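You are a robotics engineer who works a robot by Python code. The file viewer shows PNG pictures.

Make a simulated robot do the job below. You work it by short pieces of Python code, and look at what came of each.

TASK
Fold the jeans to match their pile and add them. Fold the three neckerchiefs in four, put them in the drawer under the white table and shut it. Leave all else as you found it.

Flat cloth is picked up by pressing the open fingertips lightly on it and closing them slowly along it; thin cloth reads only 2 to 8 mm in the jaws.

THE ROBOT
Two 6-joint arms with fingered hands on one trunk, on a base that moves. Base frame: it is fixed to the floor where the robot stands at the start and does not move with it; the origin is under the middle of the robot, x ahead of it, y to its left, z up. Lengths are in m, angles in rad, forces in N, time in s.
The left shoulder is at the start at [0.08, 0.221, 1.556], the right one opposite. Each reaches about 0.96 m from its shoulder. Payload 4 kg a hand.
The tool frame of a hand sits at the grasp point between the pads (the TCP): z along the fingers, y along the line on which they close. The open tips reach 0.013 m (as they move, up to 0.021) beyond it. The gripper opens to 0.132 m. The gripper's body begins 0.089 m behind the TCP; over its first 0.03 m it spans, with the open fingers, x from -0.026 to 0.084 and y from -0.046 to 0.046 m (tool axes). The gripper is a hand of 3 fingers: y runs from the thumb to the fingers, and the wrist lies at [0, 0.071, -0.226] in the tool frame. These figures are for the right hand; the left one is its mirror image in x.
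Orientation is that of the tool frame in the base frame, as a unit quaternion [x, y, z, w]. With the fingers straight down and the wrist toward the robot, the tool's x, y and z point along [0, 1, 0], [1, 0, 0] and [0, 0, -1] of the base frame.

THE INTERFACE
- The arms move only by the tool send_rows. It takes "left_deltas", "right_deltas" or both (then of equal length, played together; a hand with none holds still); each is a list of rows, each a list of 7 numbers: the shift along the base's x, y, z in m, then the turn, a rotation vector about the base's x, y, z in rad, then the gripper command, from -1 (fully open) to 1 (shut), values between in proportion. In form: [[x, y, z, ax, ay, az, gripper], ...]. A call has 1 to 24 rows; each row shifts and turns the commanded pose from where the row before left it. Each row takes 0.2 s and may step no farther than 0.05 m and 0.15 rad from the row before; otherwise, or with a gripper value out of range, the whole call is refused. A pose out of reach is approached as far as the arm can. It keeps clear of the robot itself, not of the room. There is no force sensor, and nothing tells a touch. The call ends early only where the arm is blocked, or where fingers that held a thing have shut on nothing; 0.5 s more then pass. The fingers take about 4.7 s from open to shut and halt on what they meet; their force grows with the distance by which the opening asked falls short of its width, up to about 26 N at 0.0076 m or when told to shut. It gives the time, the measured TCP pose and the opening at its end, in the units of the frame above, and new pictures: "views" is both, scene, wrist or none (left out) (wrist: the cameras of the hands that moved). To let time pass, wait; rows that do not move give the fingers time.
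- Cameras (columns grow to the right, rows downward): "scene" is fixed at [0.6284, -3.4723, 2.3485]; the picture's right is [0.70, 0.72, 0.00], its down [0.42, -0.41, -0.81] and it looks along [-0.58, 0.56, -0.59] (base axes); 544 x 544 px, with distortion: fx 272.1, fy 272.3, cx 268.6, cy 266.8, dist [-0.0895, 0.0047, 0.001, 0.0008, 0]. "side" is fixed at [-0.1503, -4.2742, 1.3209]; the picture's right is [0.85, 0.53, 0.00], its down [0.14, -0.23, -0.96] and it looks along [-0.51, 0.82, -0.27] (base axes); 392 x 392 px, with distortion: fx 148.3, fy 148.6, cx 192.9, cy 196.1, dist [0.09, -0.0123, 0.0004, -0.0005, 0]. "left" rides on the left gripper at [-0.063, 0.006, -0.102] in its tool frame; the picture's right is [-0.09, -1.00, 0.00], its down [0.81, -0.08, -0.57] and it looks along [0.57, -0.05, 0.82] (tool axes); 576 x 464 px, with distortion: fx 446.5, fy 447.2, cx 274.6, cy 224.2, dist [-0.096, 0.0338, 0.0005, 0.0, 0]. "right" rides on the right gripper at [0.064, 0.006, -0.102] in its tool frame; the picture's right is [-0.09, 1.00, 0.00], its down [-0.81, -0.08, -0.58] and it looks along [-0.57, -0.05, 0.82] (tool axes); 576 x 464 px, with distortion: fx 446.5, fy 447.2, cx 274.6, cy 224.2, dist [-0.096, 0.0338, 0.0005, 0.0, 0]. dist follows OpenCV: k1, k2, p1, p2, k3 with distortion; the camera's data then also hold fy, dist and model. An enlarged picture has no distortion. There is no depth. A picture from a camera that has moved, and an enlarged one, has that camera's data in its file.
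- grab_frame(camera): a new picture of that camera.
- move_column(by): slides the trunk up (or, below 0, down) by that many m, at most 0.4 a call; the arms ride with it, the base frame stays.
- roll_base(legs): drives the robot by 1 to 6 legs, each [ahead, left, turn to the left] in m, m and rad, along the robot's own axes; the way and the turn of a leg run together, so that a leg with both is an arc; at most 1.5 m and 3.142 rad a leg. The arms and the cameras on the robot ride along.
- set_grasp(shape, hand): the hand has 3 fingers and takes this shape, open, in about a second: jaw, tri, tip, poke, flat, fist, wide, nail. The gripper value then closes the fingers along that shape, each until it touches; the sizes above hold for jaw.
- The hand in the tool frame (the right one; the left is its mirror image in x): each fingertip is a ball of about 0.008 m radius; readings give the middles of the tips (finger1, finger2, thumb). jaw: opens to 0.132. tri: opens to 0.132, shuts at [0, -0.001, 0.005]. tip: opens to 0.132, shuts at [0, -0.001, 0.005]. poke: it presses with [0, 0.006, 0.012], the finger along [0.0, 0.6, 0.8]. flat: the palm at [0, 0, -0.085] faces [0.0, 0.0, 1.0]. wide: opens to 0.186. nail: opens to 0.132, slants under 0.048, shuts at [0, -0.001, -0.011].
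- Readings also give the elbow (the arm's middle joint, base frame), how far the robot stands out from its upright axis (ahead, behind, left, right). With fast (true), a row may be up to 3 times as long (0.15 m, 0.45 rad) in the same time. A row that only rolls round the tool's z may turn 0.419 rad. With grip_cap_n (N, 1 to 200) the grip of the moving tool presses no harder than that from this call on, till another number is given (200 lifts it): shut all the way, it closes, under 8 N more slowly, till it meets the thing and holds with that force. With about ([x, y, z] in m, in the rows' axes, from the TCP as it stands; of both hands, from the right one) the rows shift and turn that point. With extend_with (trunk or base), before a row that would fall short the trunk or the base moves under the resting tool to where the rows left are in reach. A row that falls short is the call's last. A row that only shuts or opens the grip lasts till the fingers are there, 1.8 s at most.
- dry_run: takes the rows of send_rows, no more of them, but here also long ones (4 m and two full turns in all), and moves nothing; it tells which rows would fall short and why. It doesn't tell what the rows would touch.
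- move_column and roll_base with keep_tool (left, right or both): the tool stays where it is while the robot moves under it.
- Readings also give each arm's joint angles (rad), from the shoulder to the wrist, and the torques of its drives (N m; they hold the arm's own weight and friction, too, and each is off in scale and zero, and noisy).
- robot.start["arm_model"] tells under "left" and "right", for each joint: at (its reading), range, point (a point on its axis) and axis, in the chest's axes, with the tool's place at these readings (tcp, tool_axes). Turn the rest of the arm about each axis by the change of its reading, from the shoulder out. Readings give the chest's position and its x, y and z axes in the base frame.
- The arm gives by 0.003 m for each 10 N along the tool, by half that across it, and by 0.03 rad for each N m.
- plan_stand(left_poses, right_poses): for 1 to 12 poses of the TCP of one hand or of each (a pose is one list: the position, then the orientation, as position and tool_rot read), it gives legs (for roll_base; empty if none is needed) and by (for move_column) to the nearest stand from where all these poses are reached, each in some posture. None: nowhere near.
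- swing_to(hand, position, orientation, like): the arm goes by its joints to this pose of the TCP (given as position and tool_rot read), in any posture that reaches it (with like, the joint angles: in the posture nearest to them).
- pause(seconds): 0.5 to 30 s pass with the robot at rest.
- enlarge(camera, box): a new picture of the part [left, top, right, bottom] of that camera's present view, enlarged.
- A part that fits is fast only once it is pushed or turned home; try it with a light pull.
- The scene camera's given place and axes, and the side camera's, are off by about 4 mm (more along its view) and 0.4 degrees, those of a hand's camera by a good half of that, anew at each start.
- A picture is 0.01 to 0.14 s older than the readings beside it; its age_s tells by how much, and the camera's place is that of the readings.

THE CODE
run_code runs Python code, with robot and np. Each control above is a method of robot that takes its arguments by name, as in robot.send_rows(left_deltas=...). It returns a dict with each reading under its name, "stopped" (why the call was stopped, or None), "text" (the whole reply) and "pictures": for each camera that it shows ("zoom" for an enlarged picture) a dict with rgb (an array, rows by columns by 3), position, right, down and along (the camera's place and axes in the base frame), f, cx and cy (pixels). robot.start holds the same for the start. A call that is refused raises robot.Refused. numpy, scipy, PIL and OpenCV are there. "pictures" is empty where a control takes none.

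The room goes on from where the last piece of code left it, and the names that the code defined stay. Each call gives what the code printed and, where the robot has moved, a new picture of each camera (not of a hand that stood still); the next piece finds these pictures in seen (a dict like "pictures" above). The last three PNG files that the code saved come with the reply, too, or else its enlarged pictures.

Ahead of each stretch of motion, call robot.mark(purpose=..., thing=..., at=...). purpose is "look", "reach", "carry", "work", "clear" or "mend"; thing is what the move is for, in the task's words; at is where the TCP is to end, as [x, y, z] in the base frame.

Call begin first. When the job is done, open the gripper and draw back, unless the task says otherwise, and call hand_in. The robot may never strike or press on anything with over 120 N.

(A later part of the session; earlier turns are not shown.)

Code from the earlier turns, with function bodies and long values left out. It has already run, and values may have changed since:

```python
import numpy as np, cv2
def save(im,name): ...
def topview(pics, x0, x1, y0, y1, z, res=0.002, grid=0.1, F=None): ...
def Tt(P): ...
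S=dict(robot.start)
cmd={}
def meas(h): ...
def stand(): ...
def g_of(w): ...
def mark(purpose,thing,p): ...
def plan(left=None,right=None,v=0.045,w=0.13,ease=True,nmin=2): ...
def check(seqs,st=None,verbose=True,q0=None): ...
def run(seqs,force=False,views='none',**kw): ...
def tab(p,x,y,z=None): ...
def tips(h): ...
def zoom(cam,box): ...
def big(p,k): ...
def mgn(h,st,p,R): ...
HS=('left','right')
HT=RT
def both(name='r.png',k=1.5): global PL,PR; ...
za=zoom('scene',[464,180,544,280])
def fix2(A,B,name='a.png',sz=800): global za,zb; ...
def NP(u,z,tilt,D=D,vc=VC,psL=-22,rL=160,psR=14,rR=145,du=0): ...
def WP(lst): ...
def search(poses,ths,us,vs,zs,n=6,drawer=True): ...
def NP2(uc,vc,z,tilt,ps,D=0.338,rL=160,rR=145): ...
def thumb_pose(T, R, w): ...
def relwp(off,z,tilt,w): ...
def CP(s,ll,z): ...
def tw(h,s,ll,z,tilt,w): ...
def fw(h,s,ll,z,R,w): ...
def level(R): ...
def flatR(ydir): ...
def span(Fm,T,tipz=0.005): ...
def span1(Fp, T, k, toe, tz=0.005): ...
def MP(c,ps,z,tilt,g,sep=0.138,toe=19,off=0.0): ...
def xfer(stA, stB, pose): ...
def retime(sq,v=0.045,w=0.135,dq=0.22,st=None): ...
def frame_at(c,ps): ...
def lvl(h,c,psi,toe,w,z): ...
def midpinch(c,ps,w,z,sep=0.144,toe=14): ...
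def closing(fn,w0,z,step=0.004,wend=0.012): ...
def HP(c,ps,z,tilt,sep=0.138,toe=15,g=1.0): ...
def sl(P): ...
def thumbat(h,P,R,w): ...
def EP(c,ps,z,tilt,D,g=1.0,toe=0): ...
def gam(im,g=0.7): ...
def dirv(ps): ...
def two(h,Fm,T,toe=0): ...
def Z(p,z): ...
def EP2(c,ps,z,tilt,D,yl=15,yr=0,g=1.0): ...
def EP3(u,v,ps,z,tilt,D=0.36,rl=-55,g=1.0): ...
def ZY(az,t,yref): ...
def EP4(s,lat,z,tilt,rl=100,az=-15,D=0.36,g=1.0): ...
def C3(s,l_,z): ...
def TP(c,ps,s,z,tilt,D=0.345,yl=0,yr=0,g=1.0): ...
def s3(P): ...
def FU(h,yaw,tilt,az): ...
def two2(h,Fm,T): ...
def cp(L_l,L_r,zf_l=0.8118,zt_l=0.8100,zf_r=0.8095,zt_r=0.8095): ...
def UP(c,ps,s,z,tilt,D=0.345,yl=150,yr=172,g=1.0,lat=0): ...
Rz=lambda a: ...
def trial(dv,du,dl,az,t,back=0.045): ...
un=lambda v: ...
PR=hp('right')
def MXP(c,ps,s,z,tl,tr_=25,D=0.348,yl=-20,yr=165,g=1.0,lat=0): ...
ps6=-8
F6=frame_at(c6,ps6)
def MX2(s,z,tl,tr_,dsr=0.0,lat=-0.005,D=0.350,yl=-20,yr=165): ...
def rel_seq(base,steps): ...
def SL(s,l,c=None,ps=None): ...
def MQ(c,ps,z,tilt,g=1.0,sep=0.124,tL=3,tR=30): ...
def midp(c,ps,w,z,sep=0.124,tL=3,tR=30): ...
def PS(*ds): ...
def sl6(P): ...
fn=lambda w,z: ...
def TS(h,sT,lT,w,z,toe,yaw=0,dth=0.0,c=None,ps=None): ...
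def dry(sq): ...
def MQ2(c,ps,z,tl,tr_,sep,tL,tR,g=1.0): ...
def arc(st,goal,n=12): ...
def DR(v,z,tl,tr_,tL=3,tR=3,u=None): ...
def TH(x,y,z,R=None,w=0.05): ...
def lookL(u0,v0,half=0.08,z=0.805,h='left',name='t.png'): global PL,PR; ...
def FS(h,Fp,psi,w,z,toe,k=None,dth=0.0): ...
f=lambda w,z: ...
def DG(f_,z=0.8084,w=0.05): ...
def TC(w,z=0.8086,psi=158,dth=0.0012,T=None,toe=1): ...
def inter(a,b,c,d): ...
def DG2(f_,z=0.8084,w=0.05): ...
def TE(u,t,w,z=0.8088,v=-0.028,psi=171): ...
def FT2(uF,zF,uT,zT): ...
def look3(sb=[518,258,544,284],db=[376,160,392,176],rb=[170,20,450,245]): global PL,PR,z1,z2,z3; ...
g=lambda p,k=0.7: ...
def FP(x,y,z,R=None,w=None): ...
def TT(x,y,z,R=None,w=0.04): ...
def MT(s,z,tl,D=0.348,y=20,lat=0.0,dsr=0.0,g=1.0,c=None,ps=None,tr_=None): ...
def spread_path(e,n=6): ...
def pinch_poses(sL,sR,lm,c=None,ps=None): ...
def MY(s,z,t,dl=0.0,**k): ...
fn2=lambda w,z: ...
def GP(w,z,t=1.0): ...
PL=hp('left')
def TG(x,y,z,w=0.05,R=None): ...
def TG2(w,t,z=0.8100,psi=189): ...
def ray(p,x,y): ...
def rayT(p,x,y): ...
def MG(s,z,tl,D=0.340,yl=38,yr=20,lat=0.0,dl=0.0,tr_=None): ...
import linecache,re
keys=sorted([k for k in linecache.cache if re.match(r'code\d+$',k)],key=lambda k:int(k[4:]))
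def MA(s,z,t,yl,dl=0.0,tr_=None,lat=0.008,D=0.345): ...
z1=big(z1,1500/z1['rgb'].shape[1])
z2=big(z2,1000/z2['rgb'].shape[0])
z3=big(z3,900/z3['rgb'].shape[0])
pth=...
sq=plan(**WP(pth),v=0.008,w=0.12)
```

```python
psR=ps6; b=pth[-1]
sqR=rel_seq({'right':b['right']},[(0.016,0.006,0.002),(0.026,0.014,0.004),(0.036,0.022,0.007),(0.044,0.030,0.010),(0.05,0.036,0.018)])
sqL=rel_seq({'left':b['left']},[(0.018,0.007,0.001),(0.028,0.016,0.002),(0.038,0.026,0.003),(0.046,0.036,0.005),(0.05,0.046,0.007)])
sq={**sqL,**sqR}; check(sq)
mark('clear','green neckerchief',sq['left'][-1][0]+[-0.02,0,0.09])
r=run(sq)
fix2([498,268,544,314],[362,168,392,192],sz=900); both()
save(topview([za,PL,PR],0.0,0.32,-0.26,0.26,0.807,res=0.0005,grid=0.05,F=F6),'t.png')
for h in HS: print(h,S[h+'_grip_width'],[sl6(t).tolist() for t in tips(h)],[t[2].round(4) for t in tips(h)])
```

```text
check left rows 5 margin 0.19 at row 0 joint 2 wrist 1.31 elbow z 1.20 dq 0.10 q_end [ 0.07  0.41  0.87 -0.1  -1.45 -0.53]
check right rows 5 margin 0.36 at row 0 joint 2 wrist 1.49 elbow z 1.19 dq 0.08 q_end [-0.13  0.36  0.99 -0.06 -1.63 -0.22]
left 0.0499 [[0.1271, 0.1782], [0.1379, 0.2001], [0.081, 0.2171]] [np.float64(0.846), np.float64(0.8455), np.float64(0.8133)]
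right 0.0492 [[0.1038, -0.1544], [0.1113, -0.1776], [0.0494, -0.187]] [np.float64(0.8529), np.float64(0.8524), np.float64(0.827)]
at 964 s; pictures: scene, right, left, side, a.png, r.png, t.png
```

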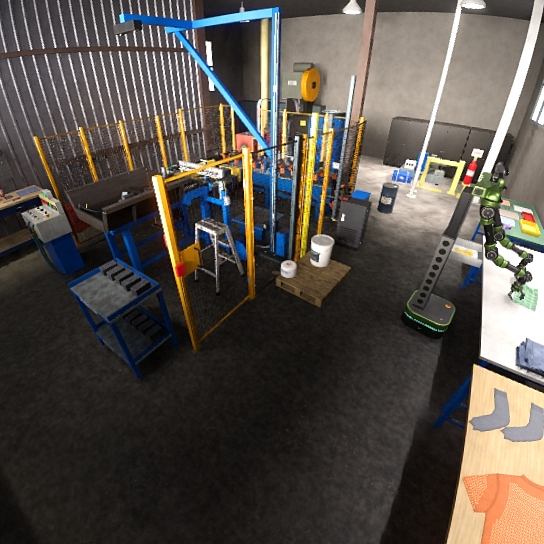

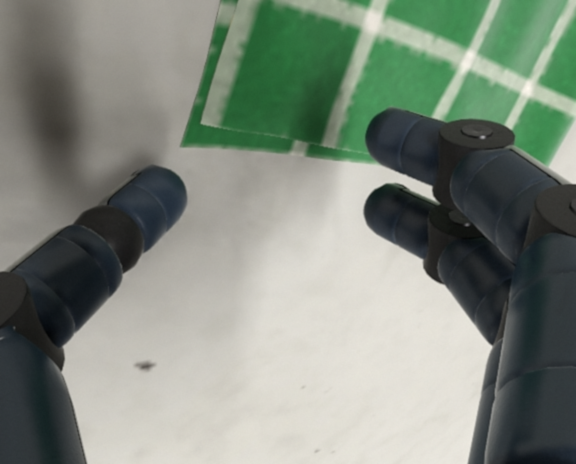

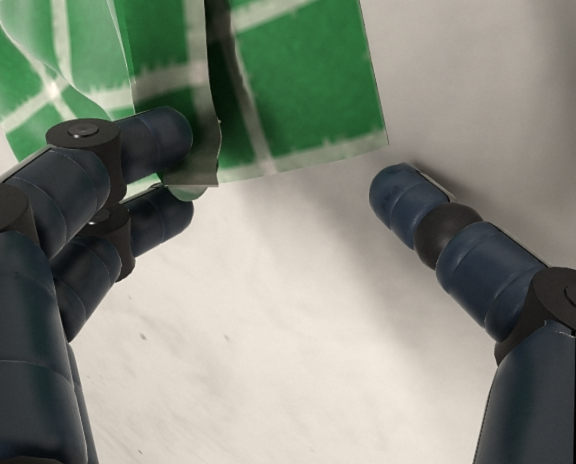

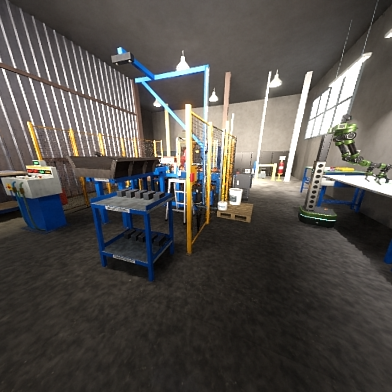

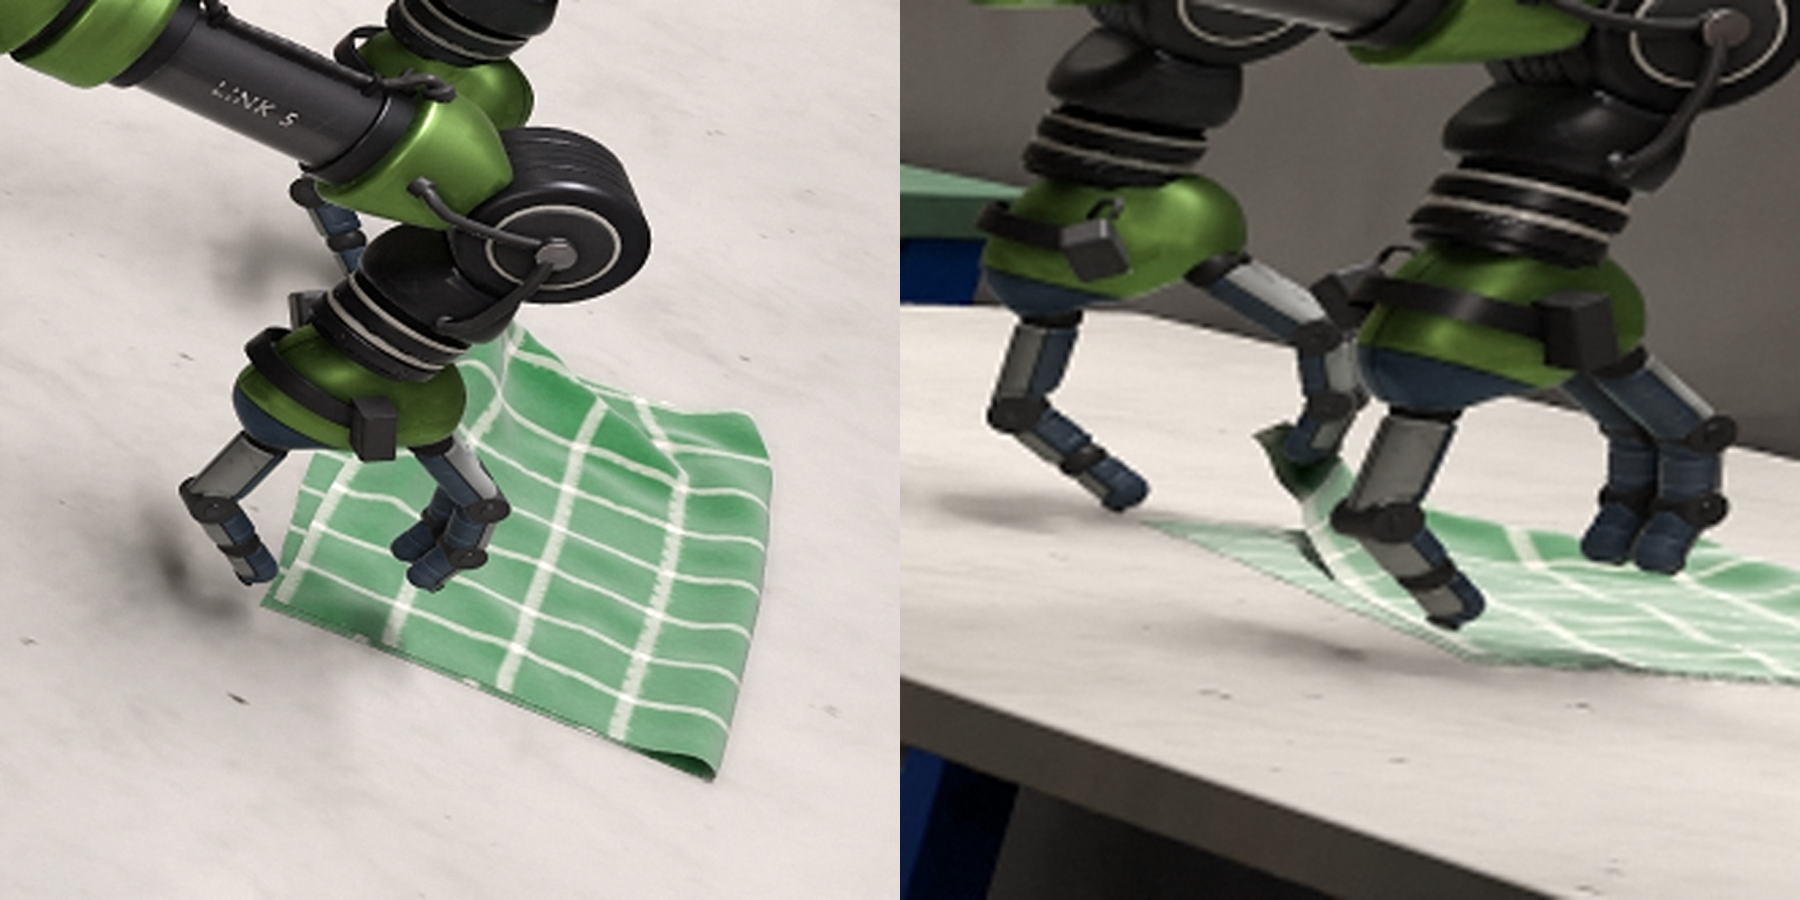

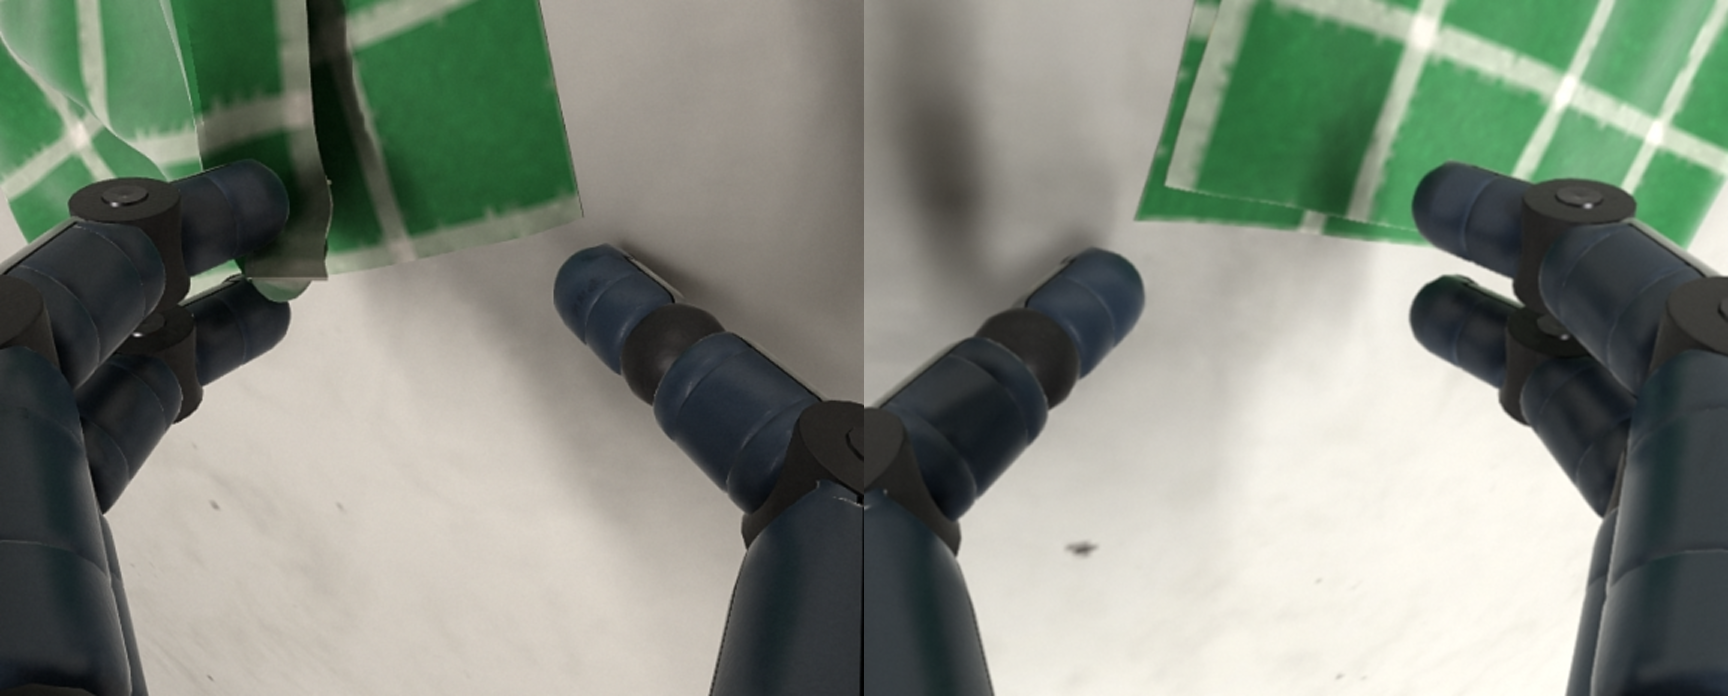

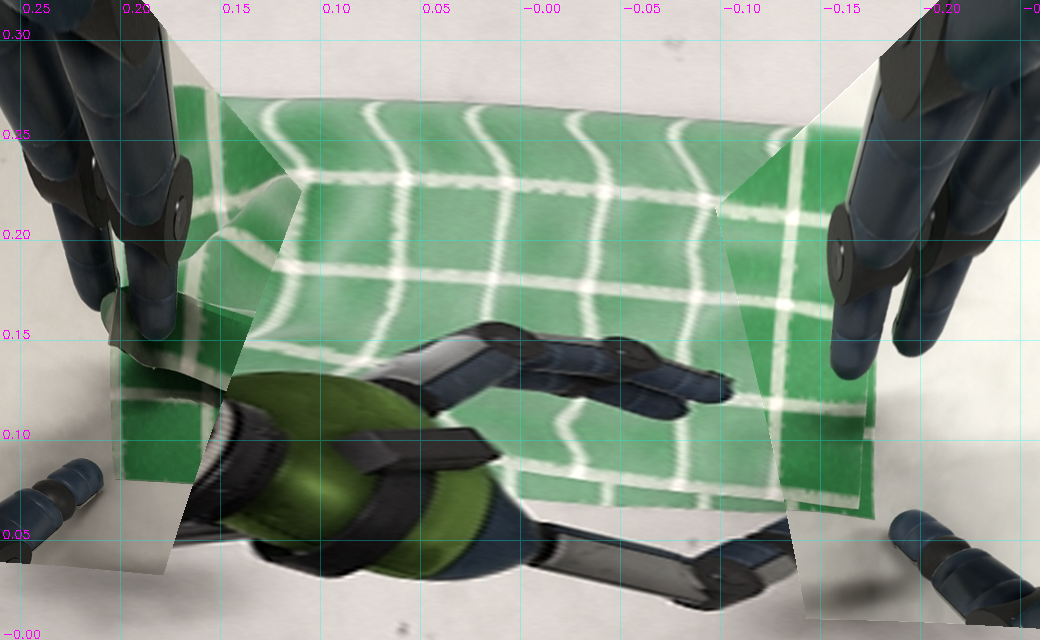

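```python
z1=zoom('left',[40,30,280,270]); z1=big(z1,1000/z1['rgb'].shape[0]); save(g(z1,0.6),'z1.png')
z2=zoom('side',[378,176,390,186]); z2=big(z2,1100/z2['rgb'].shape[1]); save(g(z2,0.8),'z2.png')
```

```text
at 964 s; pictures: z1.png, z2.png
```

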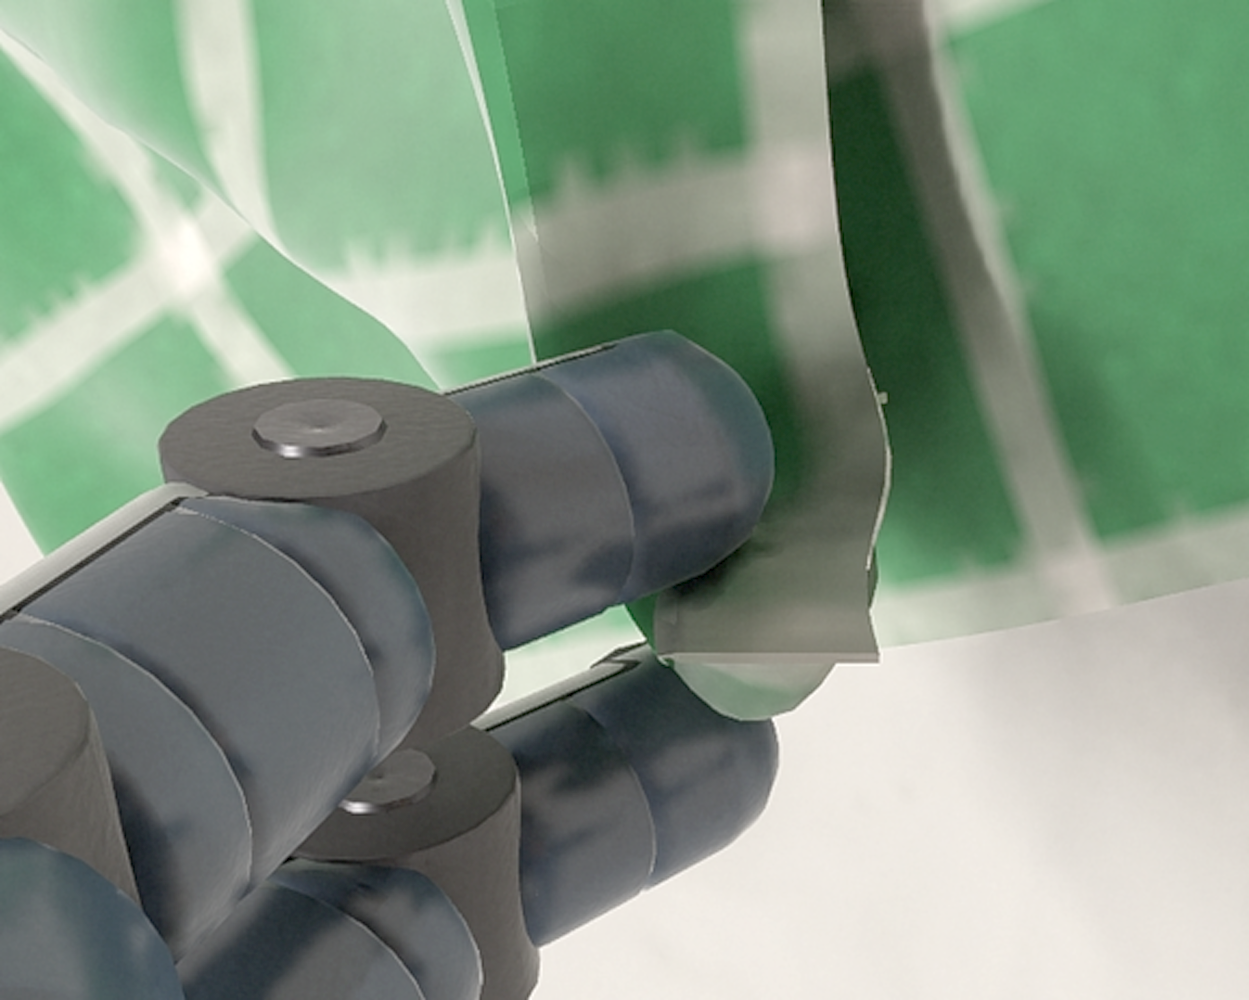

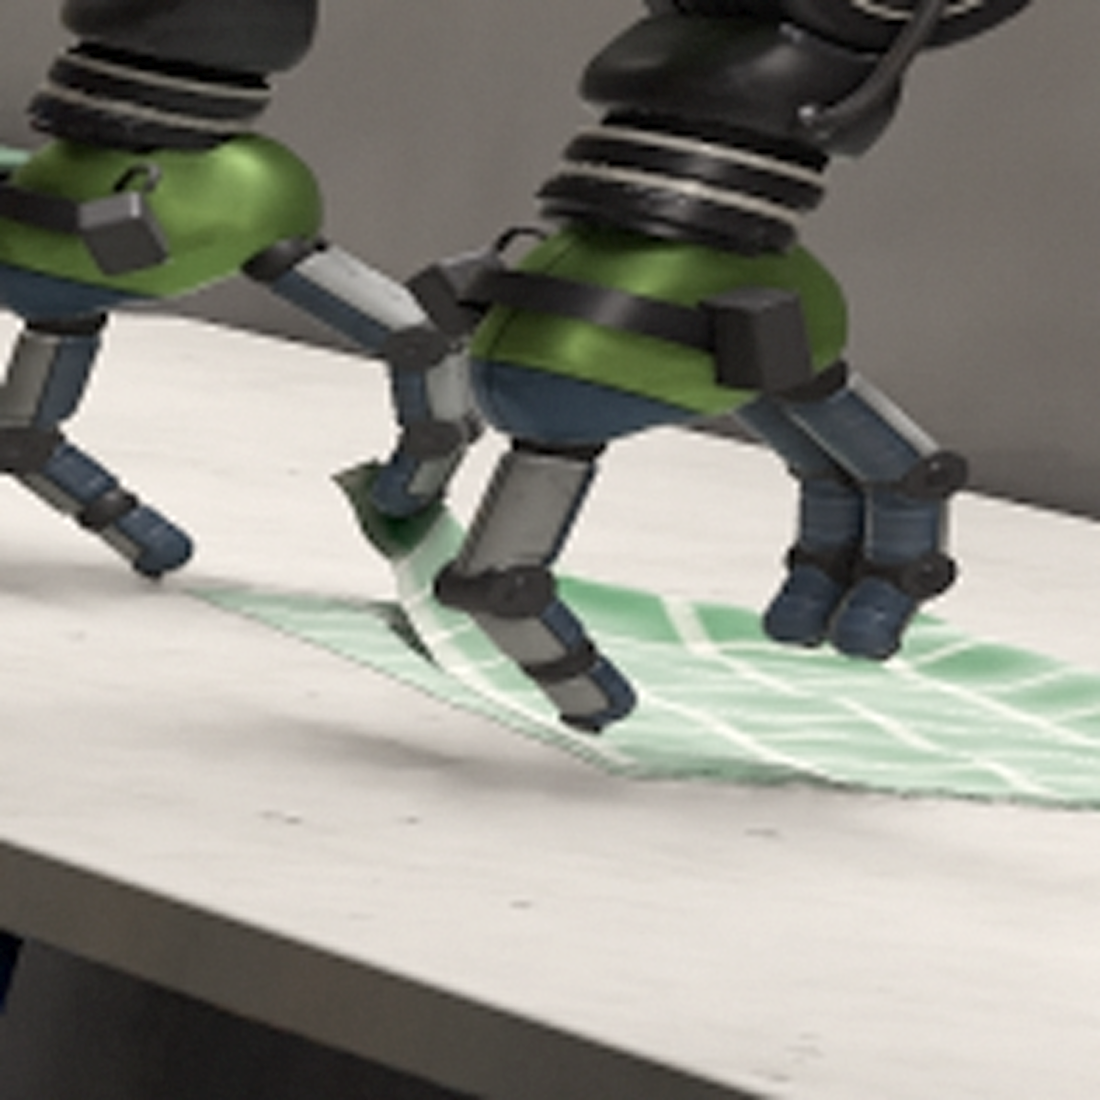

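```python
def F2(s,l,z,tl,w=0.05,yl=28):
    R=HT('left',ps6-yl,tl,0); T=SL(s,l); T[2]=z
    off=np.array([0.012,0.008+w/2,0.005])   # outer finger of the left hand
    return (T-R@off,R,g_of(w))
p,R=cmd['left']; print(sl6(p+R@np.array([0.012,0.033,0.005])),(p+R@np.array([0.012,0.033,0.005]))[2])
wl=[F2(0.124,0.205,0.840,23),F2(0.110,0.213,0.833,17),F2(0.099,0.224,0.828,13)]
for p,R,_ in wl: print('thumb',sl6(p+R@np.array([0,-0.034,0.004])),(p+R@np.array([0,-0.034,0.004]))[2].round(4))
wr=rel_seq({'right':b['right']},[(0.05,0.038,0.028),(0.05,0.040,0.040),(0.05,0.042,0.05)])['right']
sq=plan(left=wl,right=wr,v=0.012,w=0.08); check(sq)
r=run(sq)
fix2([498,268,544,314],[362,168,392,192],sz=900); both()
for h in HS: print(h,S[h+'_grip_width'],[sl6(t).tolist() for t in tips(h)],[t[2].round(4) for t in tips(h)])
```

```text
[0.1376 0.201 ] 0.8456256189324322
thumb [0.0636 0.2235] 0.8147
thumb [0.0475 0.2326] 0.8144
thumb [0.0355 0.2442] 0.8139
check left rows 6 margin 0.37 at row 5 joint 2 wrist 1.48 elbow z 1.20 dq 0.05 q_end [ 0.05  0.5   0.72 -0.24 -1.63 -0.5 ]
check right rows 6 margin 0.25 at row 5 joint 4 wrist 1.65 elbow z 1.18 dq 0.04 q_end [-0.12  0.31  1.16 -0.06 -1.75 -0.23]
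left 0.05 [[0.0887, 0.2011], [0.0993, 0.223], [0.0366, 0.2432]] [np.float64(0.8288), np.float64(0.8286), np.float64(0.8138)]
right 0.0492 [[0.0974, -0.1565], [0.1048, -0.1797], [0.0429, -0.1891]] [np.float64(0.8855), np.float64(0.885), np.float64(0.8596)]
at 966 s; pictures: scene, right, left, side, a.png, r.png
```

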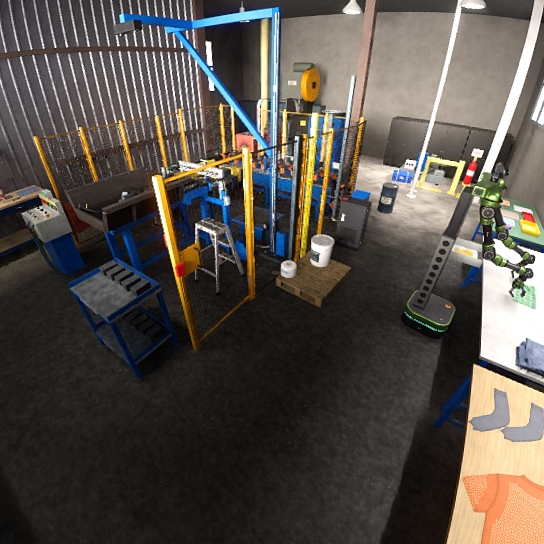

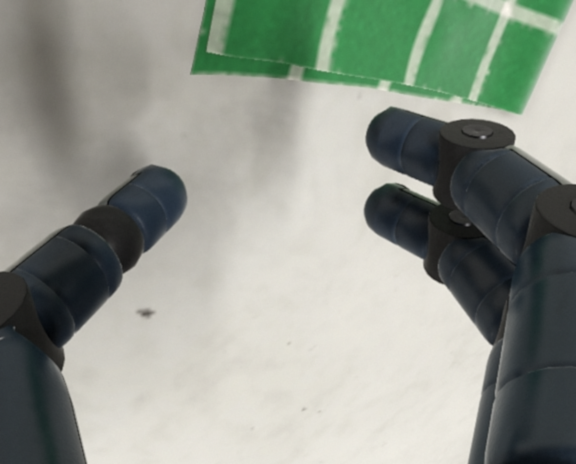

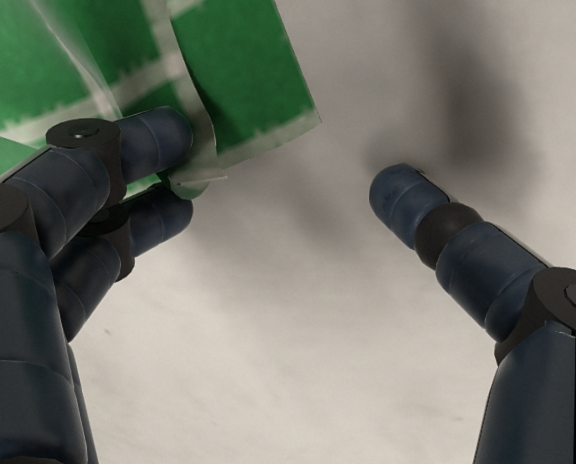

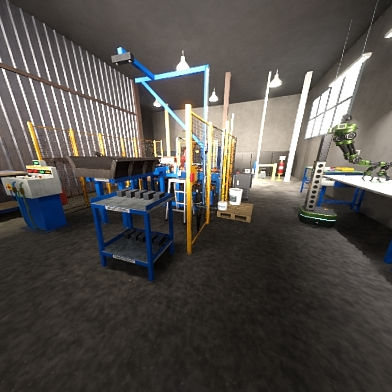

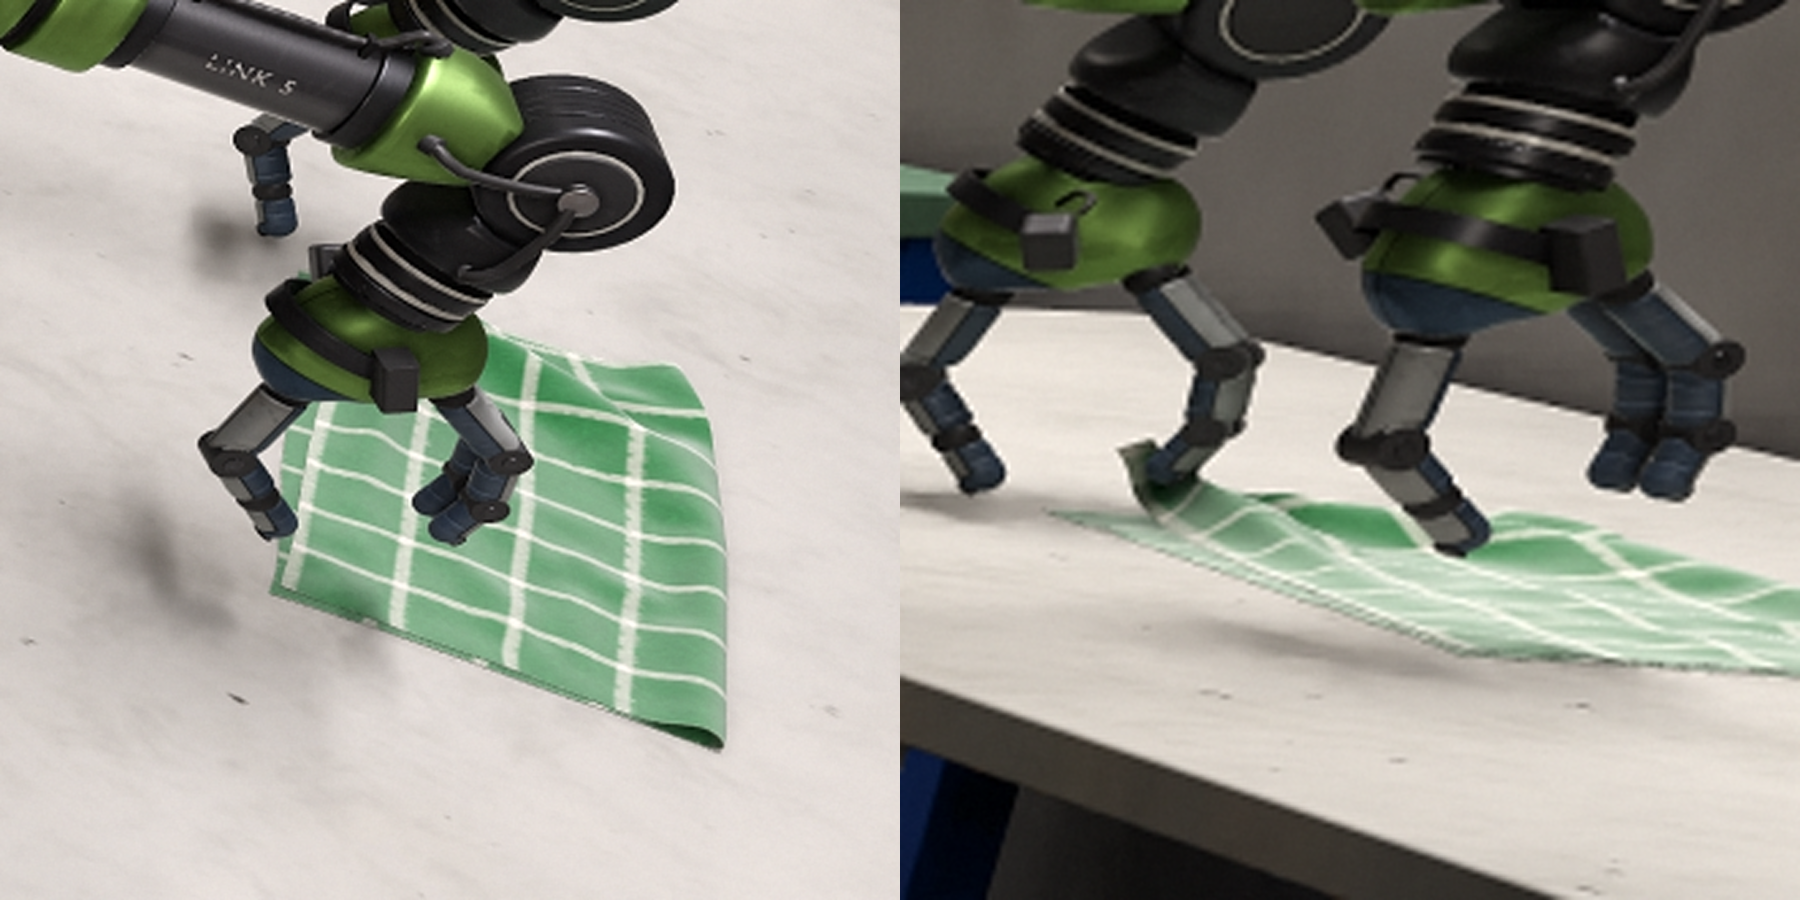

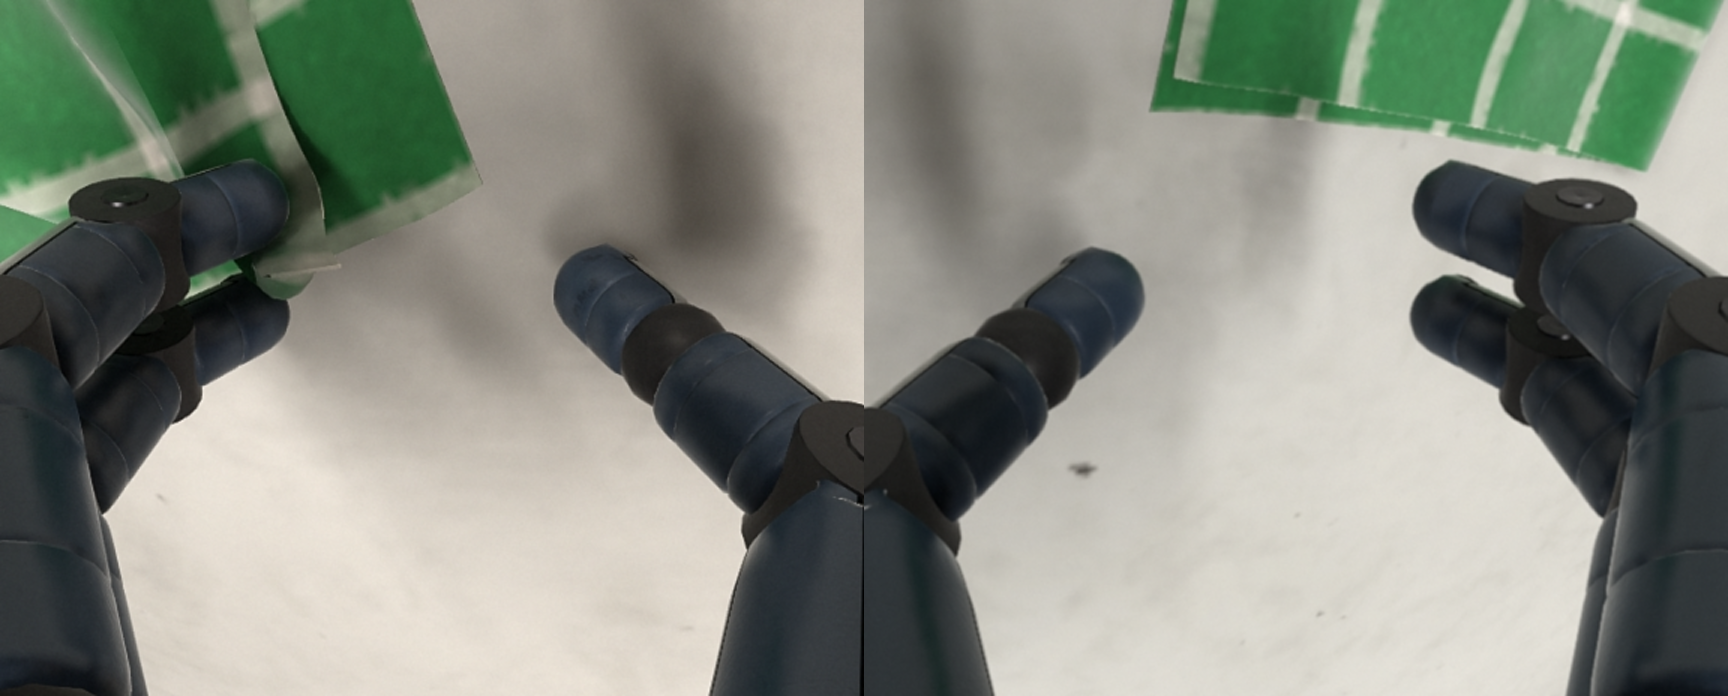

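```python
save(topview([PL,PR,za],0.0,0.32,-0.22,0.30,0.807,res=0.0005,grid=0.05,F=F6),'t.png')
z1=zoom('left',[100,110,260,240]); z1=big(z1,900/z1['rgb'].shape[0]); save(g(z1,0.5),'z1.png')
z2=zoom('side',[374,177,386,187]); z2=big(z2,1100/z2['rgb'].shape[1]); save(g(z2,0.8),'z2.png')
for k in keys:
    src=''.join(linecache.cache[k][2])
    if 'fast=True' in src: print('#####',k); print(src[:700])
```

```text
at 966 s; pictures: t.png, z1.png, z2.png
```

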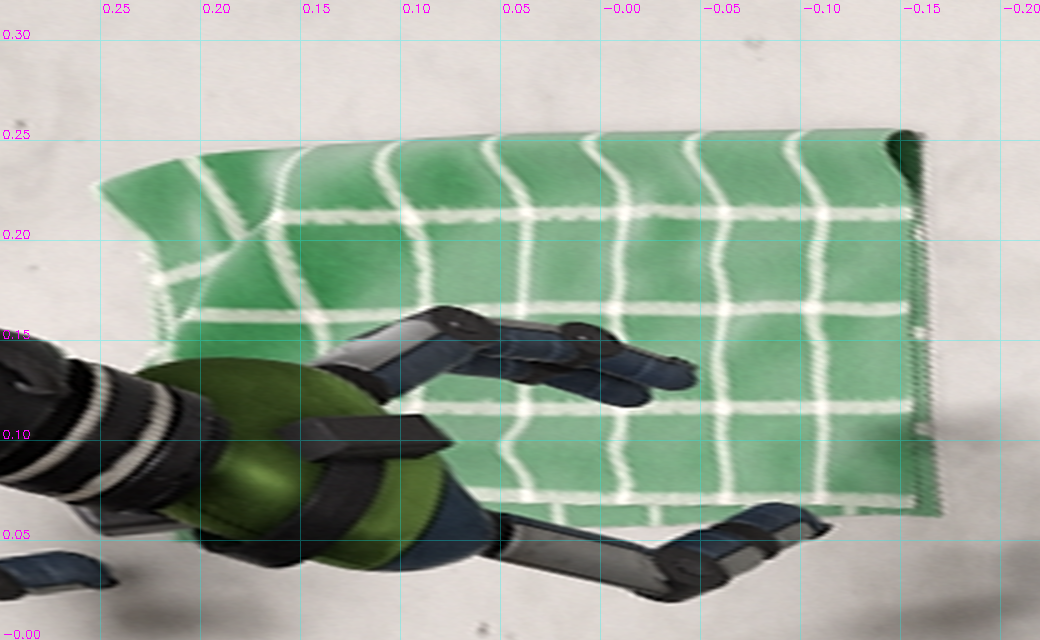

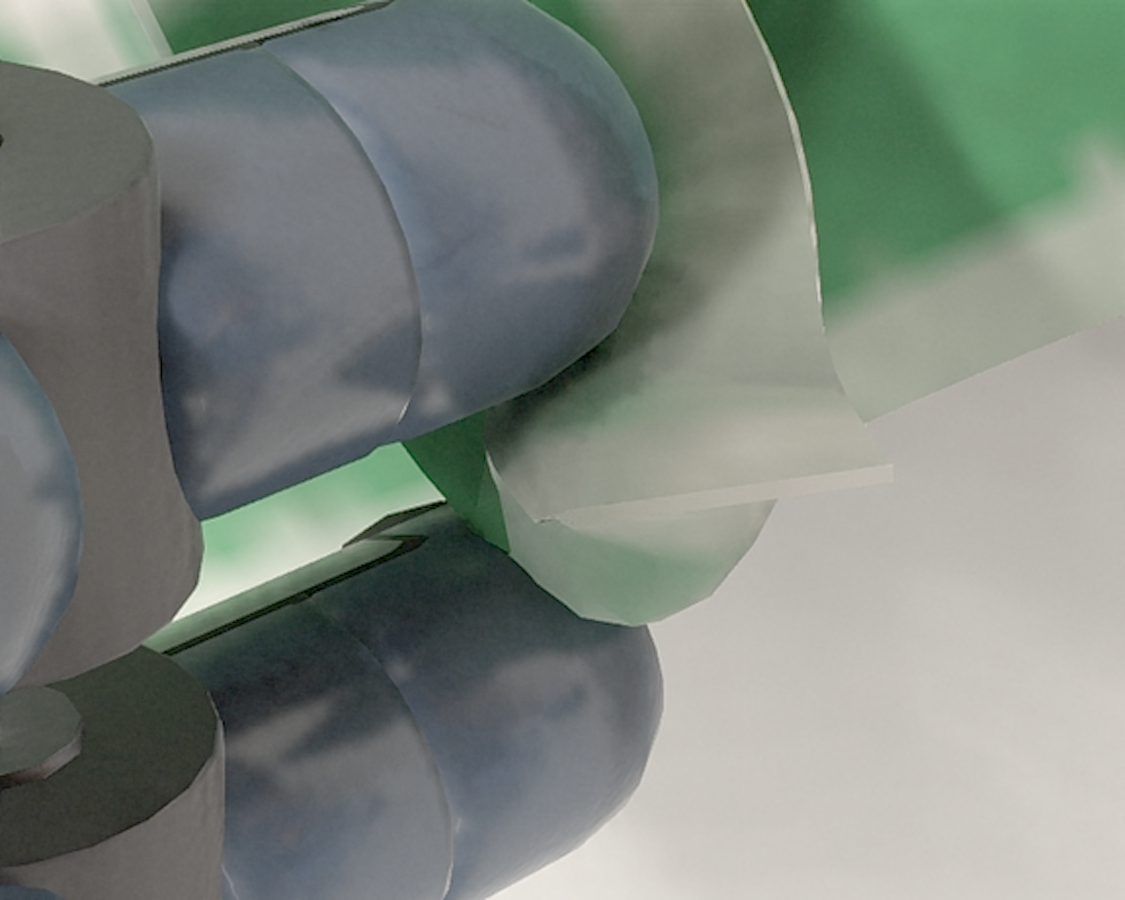

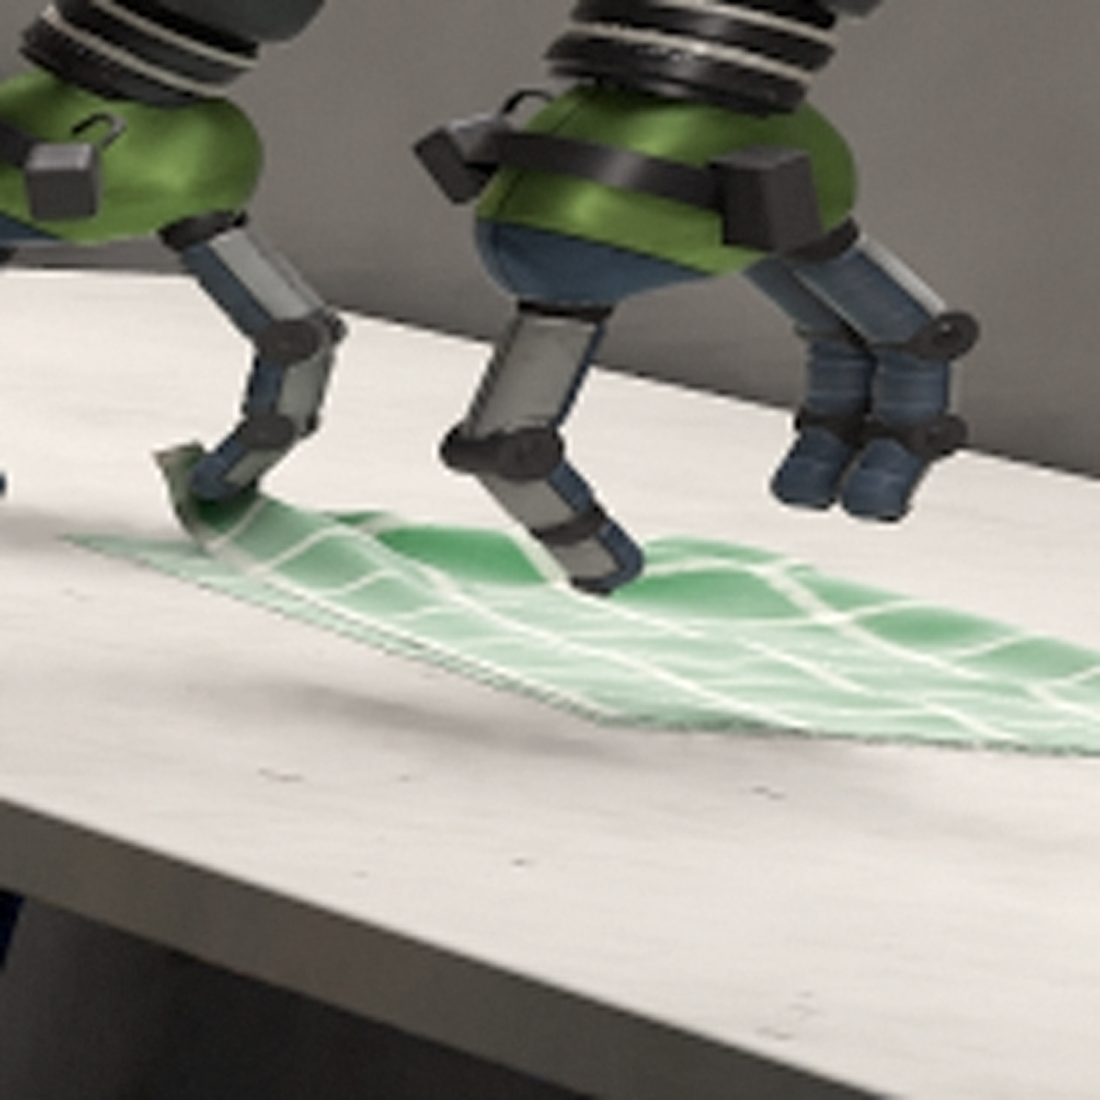

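```python
PLb=big(PL,1.5); print('bottom left corner',sl6(tab(PLb,483,182,0.804)))
def RTH(s,l,z,tl=16,toe=12,yaw=5,w=0.05):
    R=HT('right',ps6+yaw,tl,toe); T=SL(s,l); T[2]=z
    return (thumb_pose(T,R,w),R,g_of(w))
st=stand()
for l in (0.04,0.06):
    e=RTH(0.098,l,0.8105); print(l,mgn('right',st,*e[:2])[0])
    cam=e[0]+e[1]@np.array([0.064,0.006,-0.102]); camL=cmd['left'][0]+cmd['left'][1]@np.array([-0.063,0.006,-0.102])
    wr_=e[0]+e[1]@np.array([0,0.071,-0.226]); wl_=cmd['left'][0]+cmd['left'][1]@np.array([0,0.071,-0.226])
    print(' cams',sl6(cam),cam[2].round(3),sl6(camL),camL[2].round(3),np.linalg.norm(cam-camL).round(3),'wrists',np.linalg.norm(wr_-wl_).round(3))
    sq=plan(right=[RTH(0.09,l-0.05,0.848),RTH(0.098,l,0.822),e],v=[0.04,0.025,0.007]); check(sq); print(dry(sq))
```

```text
bottom left corner [0.0507 0.218 ]
0.04 -9
 cams [0.1002 0.0809] 0.934 [0.0193 0.1814] 0.926 0.129 wrists 0.233
check right rows 10 margin -1.00 at row 4 joint 2 wrist 1.48 elbow z 1.19 dq 0.36 q_end [-0.4   0.75  0.37  0.26 -1.48  0.14]
['right hand would fall short: row 5, 6, 7, 8, 9 (row 5: the arm is stretched; short by 0.024 m and 0.052 rad; the last pose is in r']
0.06 -9
 cams [0.1002 0.1009] 0.934 [0.0193 0.1814] 0.926 0.114 wrists 0.213
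check right rows 10 margin -1.00 at row 4 joint 2 wrist 1.47 elbow z 1.19 dq 0.37 q_end [-0.43  0.76  0.37  0.27 -1.47  0.16]
['right hand would fall short: row 5, 6, 7, 8, 9 (row 5: the arm is stretched; short by 0.027 m and 0.052 rad; the last pose is in r']
at 966 s; pictures: scene, side
```

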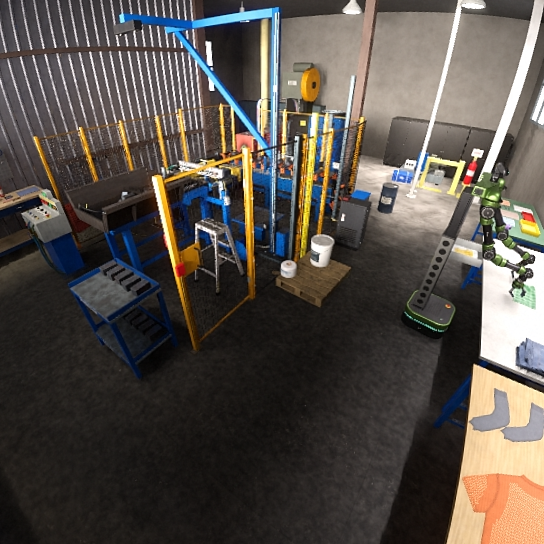

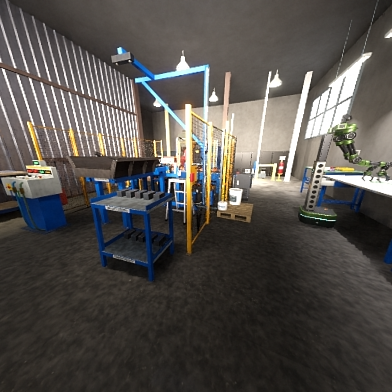

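```python
for tl in (28,34,40):
  for yaw in (10,25,40):
    for toe in (5,15):
        e=RTH(0.095,0.05,0.8105,tl,toe,yaw,0.04)
        cam=e[0]+e[1]@np.array([0.064,0.006,-0.102]); camL=cmd['left'][0]+cmd['left'][1]@np.array([-0.063,0.006,-0.102])
        print(tl,yaw,toe,round(float(mgn('right',st,*e[:2])[0]),2),sl6(cam),cam[2].round(3),np.linalg.norm(cam-camL).round(3))
```

```text
28 10 5 -9.0 [0.0641 0.0999] 0.925 0.093
28 10 15 -9.0 [0.064  0.0795] 0.932 0.111
28 25 5 -9.0 [0.0523 0.0902] 0.925 0.097
28 25 15 -9.0 [0.0575 0.0704] 0.932 0.118
28 40 5 -9.0 [0.0433 0.0778] 0.925 0.106
28 40 15 -9.0 [0.0535 0.06  ] 0.932 0.126
34 10 5 -9.0 [0.0525 0.0979] 0.922 0.09
34 10 15 -9.0 [0.0517 0.0773] 0.928 0.109
34 25 5 -9.0 [0.0415 0.0852] 0.922 0.099
34 25 15 -9.0 [0.0461 0.0651] 0.928 0.119
34 40 5 -9.0 [0.0342 0.0702] 0.922 0.112
34 40 15 -9.0 [0.0439 0.052 ] 0.928 0.132
40 10 5 0.0 [0.0412 0.0959] 0.918 0.089
40 10 15 0.07 [0.0398 0.0752] 0.924 0.108
40 25 5 -0.06 [0.0311 0.0804] 0.918 0.102
40 25 15 -9.0 [0.0351 0.06  ] 0.924 0.122
40 40 5 -9.0 [0.0255 0.0628] 0.918 0.119
40 40 15 -9.0 [0.0346 0.0442] 0.924 0.138
at 966 s; pictures: none, as the robot has not moved
```

```python
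for l in (0.0,-0.03,-0.06):
  for tl in (25,33,40):
    print(l,tl,[ (yaw,toe,round(float(mgn('right',st,*RTH(0.085,l,0.8105,tl,toe,yaw,0.03)[:2])[0]),2)) for yaw in (0,15) for toe in (0,12)])
for zc in (1.50,1.48,1.46):
    s2=st[:3]+(zc,)
    print(zc,round(float(mgn('left',s2,*cmd['left'])[0]),2),[round(float(mgn('right',s2,*RTH(0.09,0.06,0.8105,tl,12,10,0.04)[:2])[0]),2) for tl in (16,25,33)])
```

```text
0.0 25 [(0, 0, -9.0), (0, 12, -9.0), (15, 0, -9.0), (15, 12, -9.0)]
0.0 33 [(0, 0, 0.09), (0, 12, 0.27), (15, 0, 0.15), (15, 12, 0.16)]
0.0 40 [(0, 0, 0.32), (0, 12, 0.43), (15, 0, 0.38), (15, 12, 0.38)]
-0.03 25 [(0, 0, -9.0), (0, 12, -0.02), (15, 0, -9.0), (15, 12, -9.0)]
-0.03 33 [(0, 0, 0.26), (0, 12, 0.36), (15, 0, 0.29), (15, 12, 0.27)]
-0.03 40 [(0, 0, 0.43), (0, 12, 0.51), (15, 0, 0.47), (15, 12, 0.45)]
-0.06 25 [(0, 0, -0.01), (0, 12, 0.16), (15, 0, 0.01), (15, 12, -9.0)]
-0.06 33 [(0, 0, 0.37), (0, 12, 0.43), (15, 0, 0.39), (15, 12, 0.35)]
-0.06 40 [(0, 0, 0.51), (0, 12, 0.57), (15, 0, 0.54), (15, 12, 0.51)]
1.5 0.27 [-9.0, -9.0, 0.05]
1.48 0.2 [-9.0, -9.0, 0.27]
1.46 0.13 [-9.0, 0.02, 0.41]
at 966 s; pictures: none, as the robot has not moved
```

```python
e=RTH(0.088,0.0,0.8112,36,12,0,0.04); print(mgn('right',st,*e[:2])[0])
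sq=plan(right=[RTH(0.075,-0.06,0.848,33,9,5,0.04),RTH(0.088,-0.003,0.824,36,12,0,0.04),e],v=[0.04,0.025,0.007]); check(sq); print(dry(sq))
mark('mend','green neckerchief: steady it to free the snagged corner',e[0])
r=run(sq)
print([sl6(t).tolist() for t in tips('right')],[t[2].round(4) for t in tips('right')],(meas('right')[0]-cmd['right'][0]).round(4),S['right_grip_width'])
fix2([498,268,544,314],[362,168,392,192],sz=900); both()
```

```text
0.324690804959031
check right rows 9 margin 0.28 at row 0 joint 4 wrist 1.20 elbow z 1.18 dq 0.11 q_end [-0.4   0.51  0.68  0.19 -1.2   0.19]
[]
[[0.1336, 0.0111], [0.1358, -0.0123], [0.0883, -0.0013]] [np.float64(0.8453), np.float64(0.841), np.float64(0.8109)] [ 0.0003 -0.0006 -0.0002] 0.0395
at 968 s; pictures: scene, right, side, a.png, r.png
```

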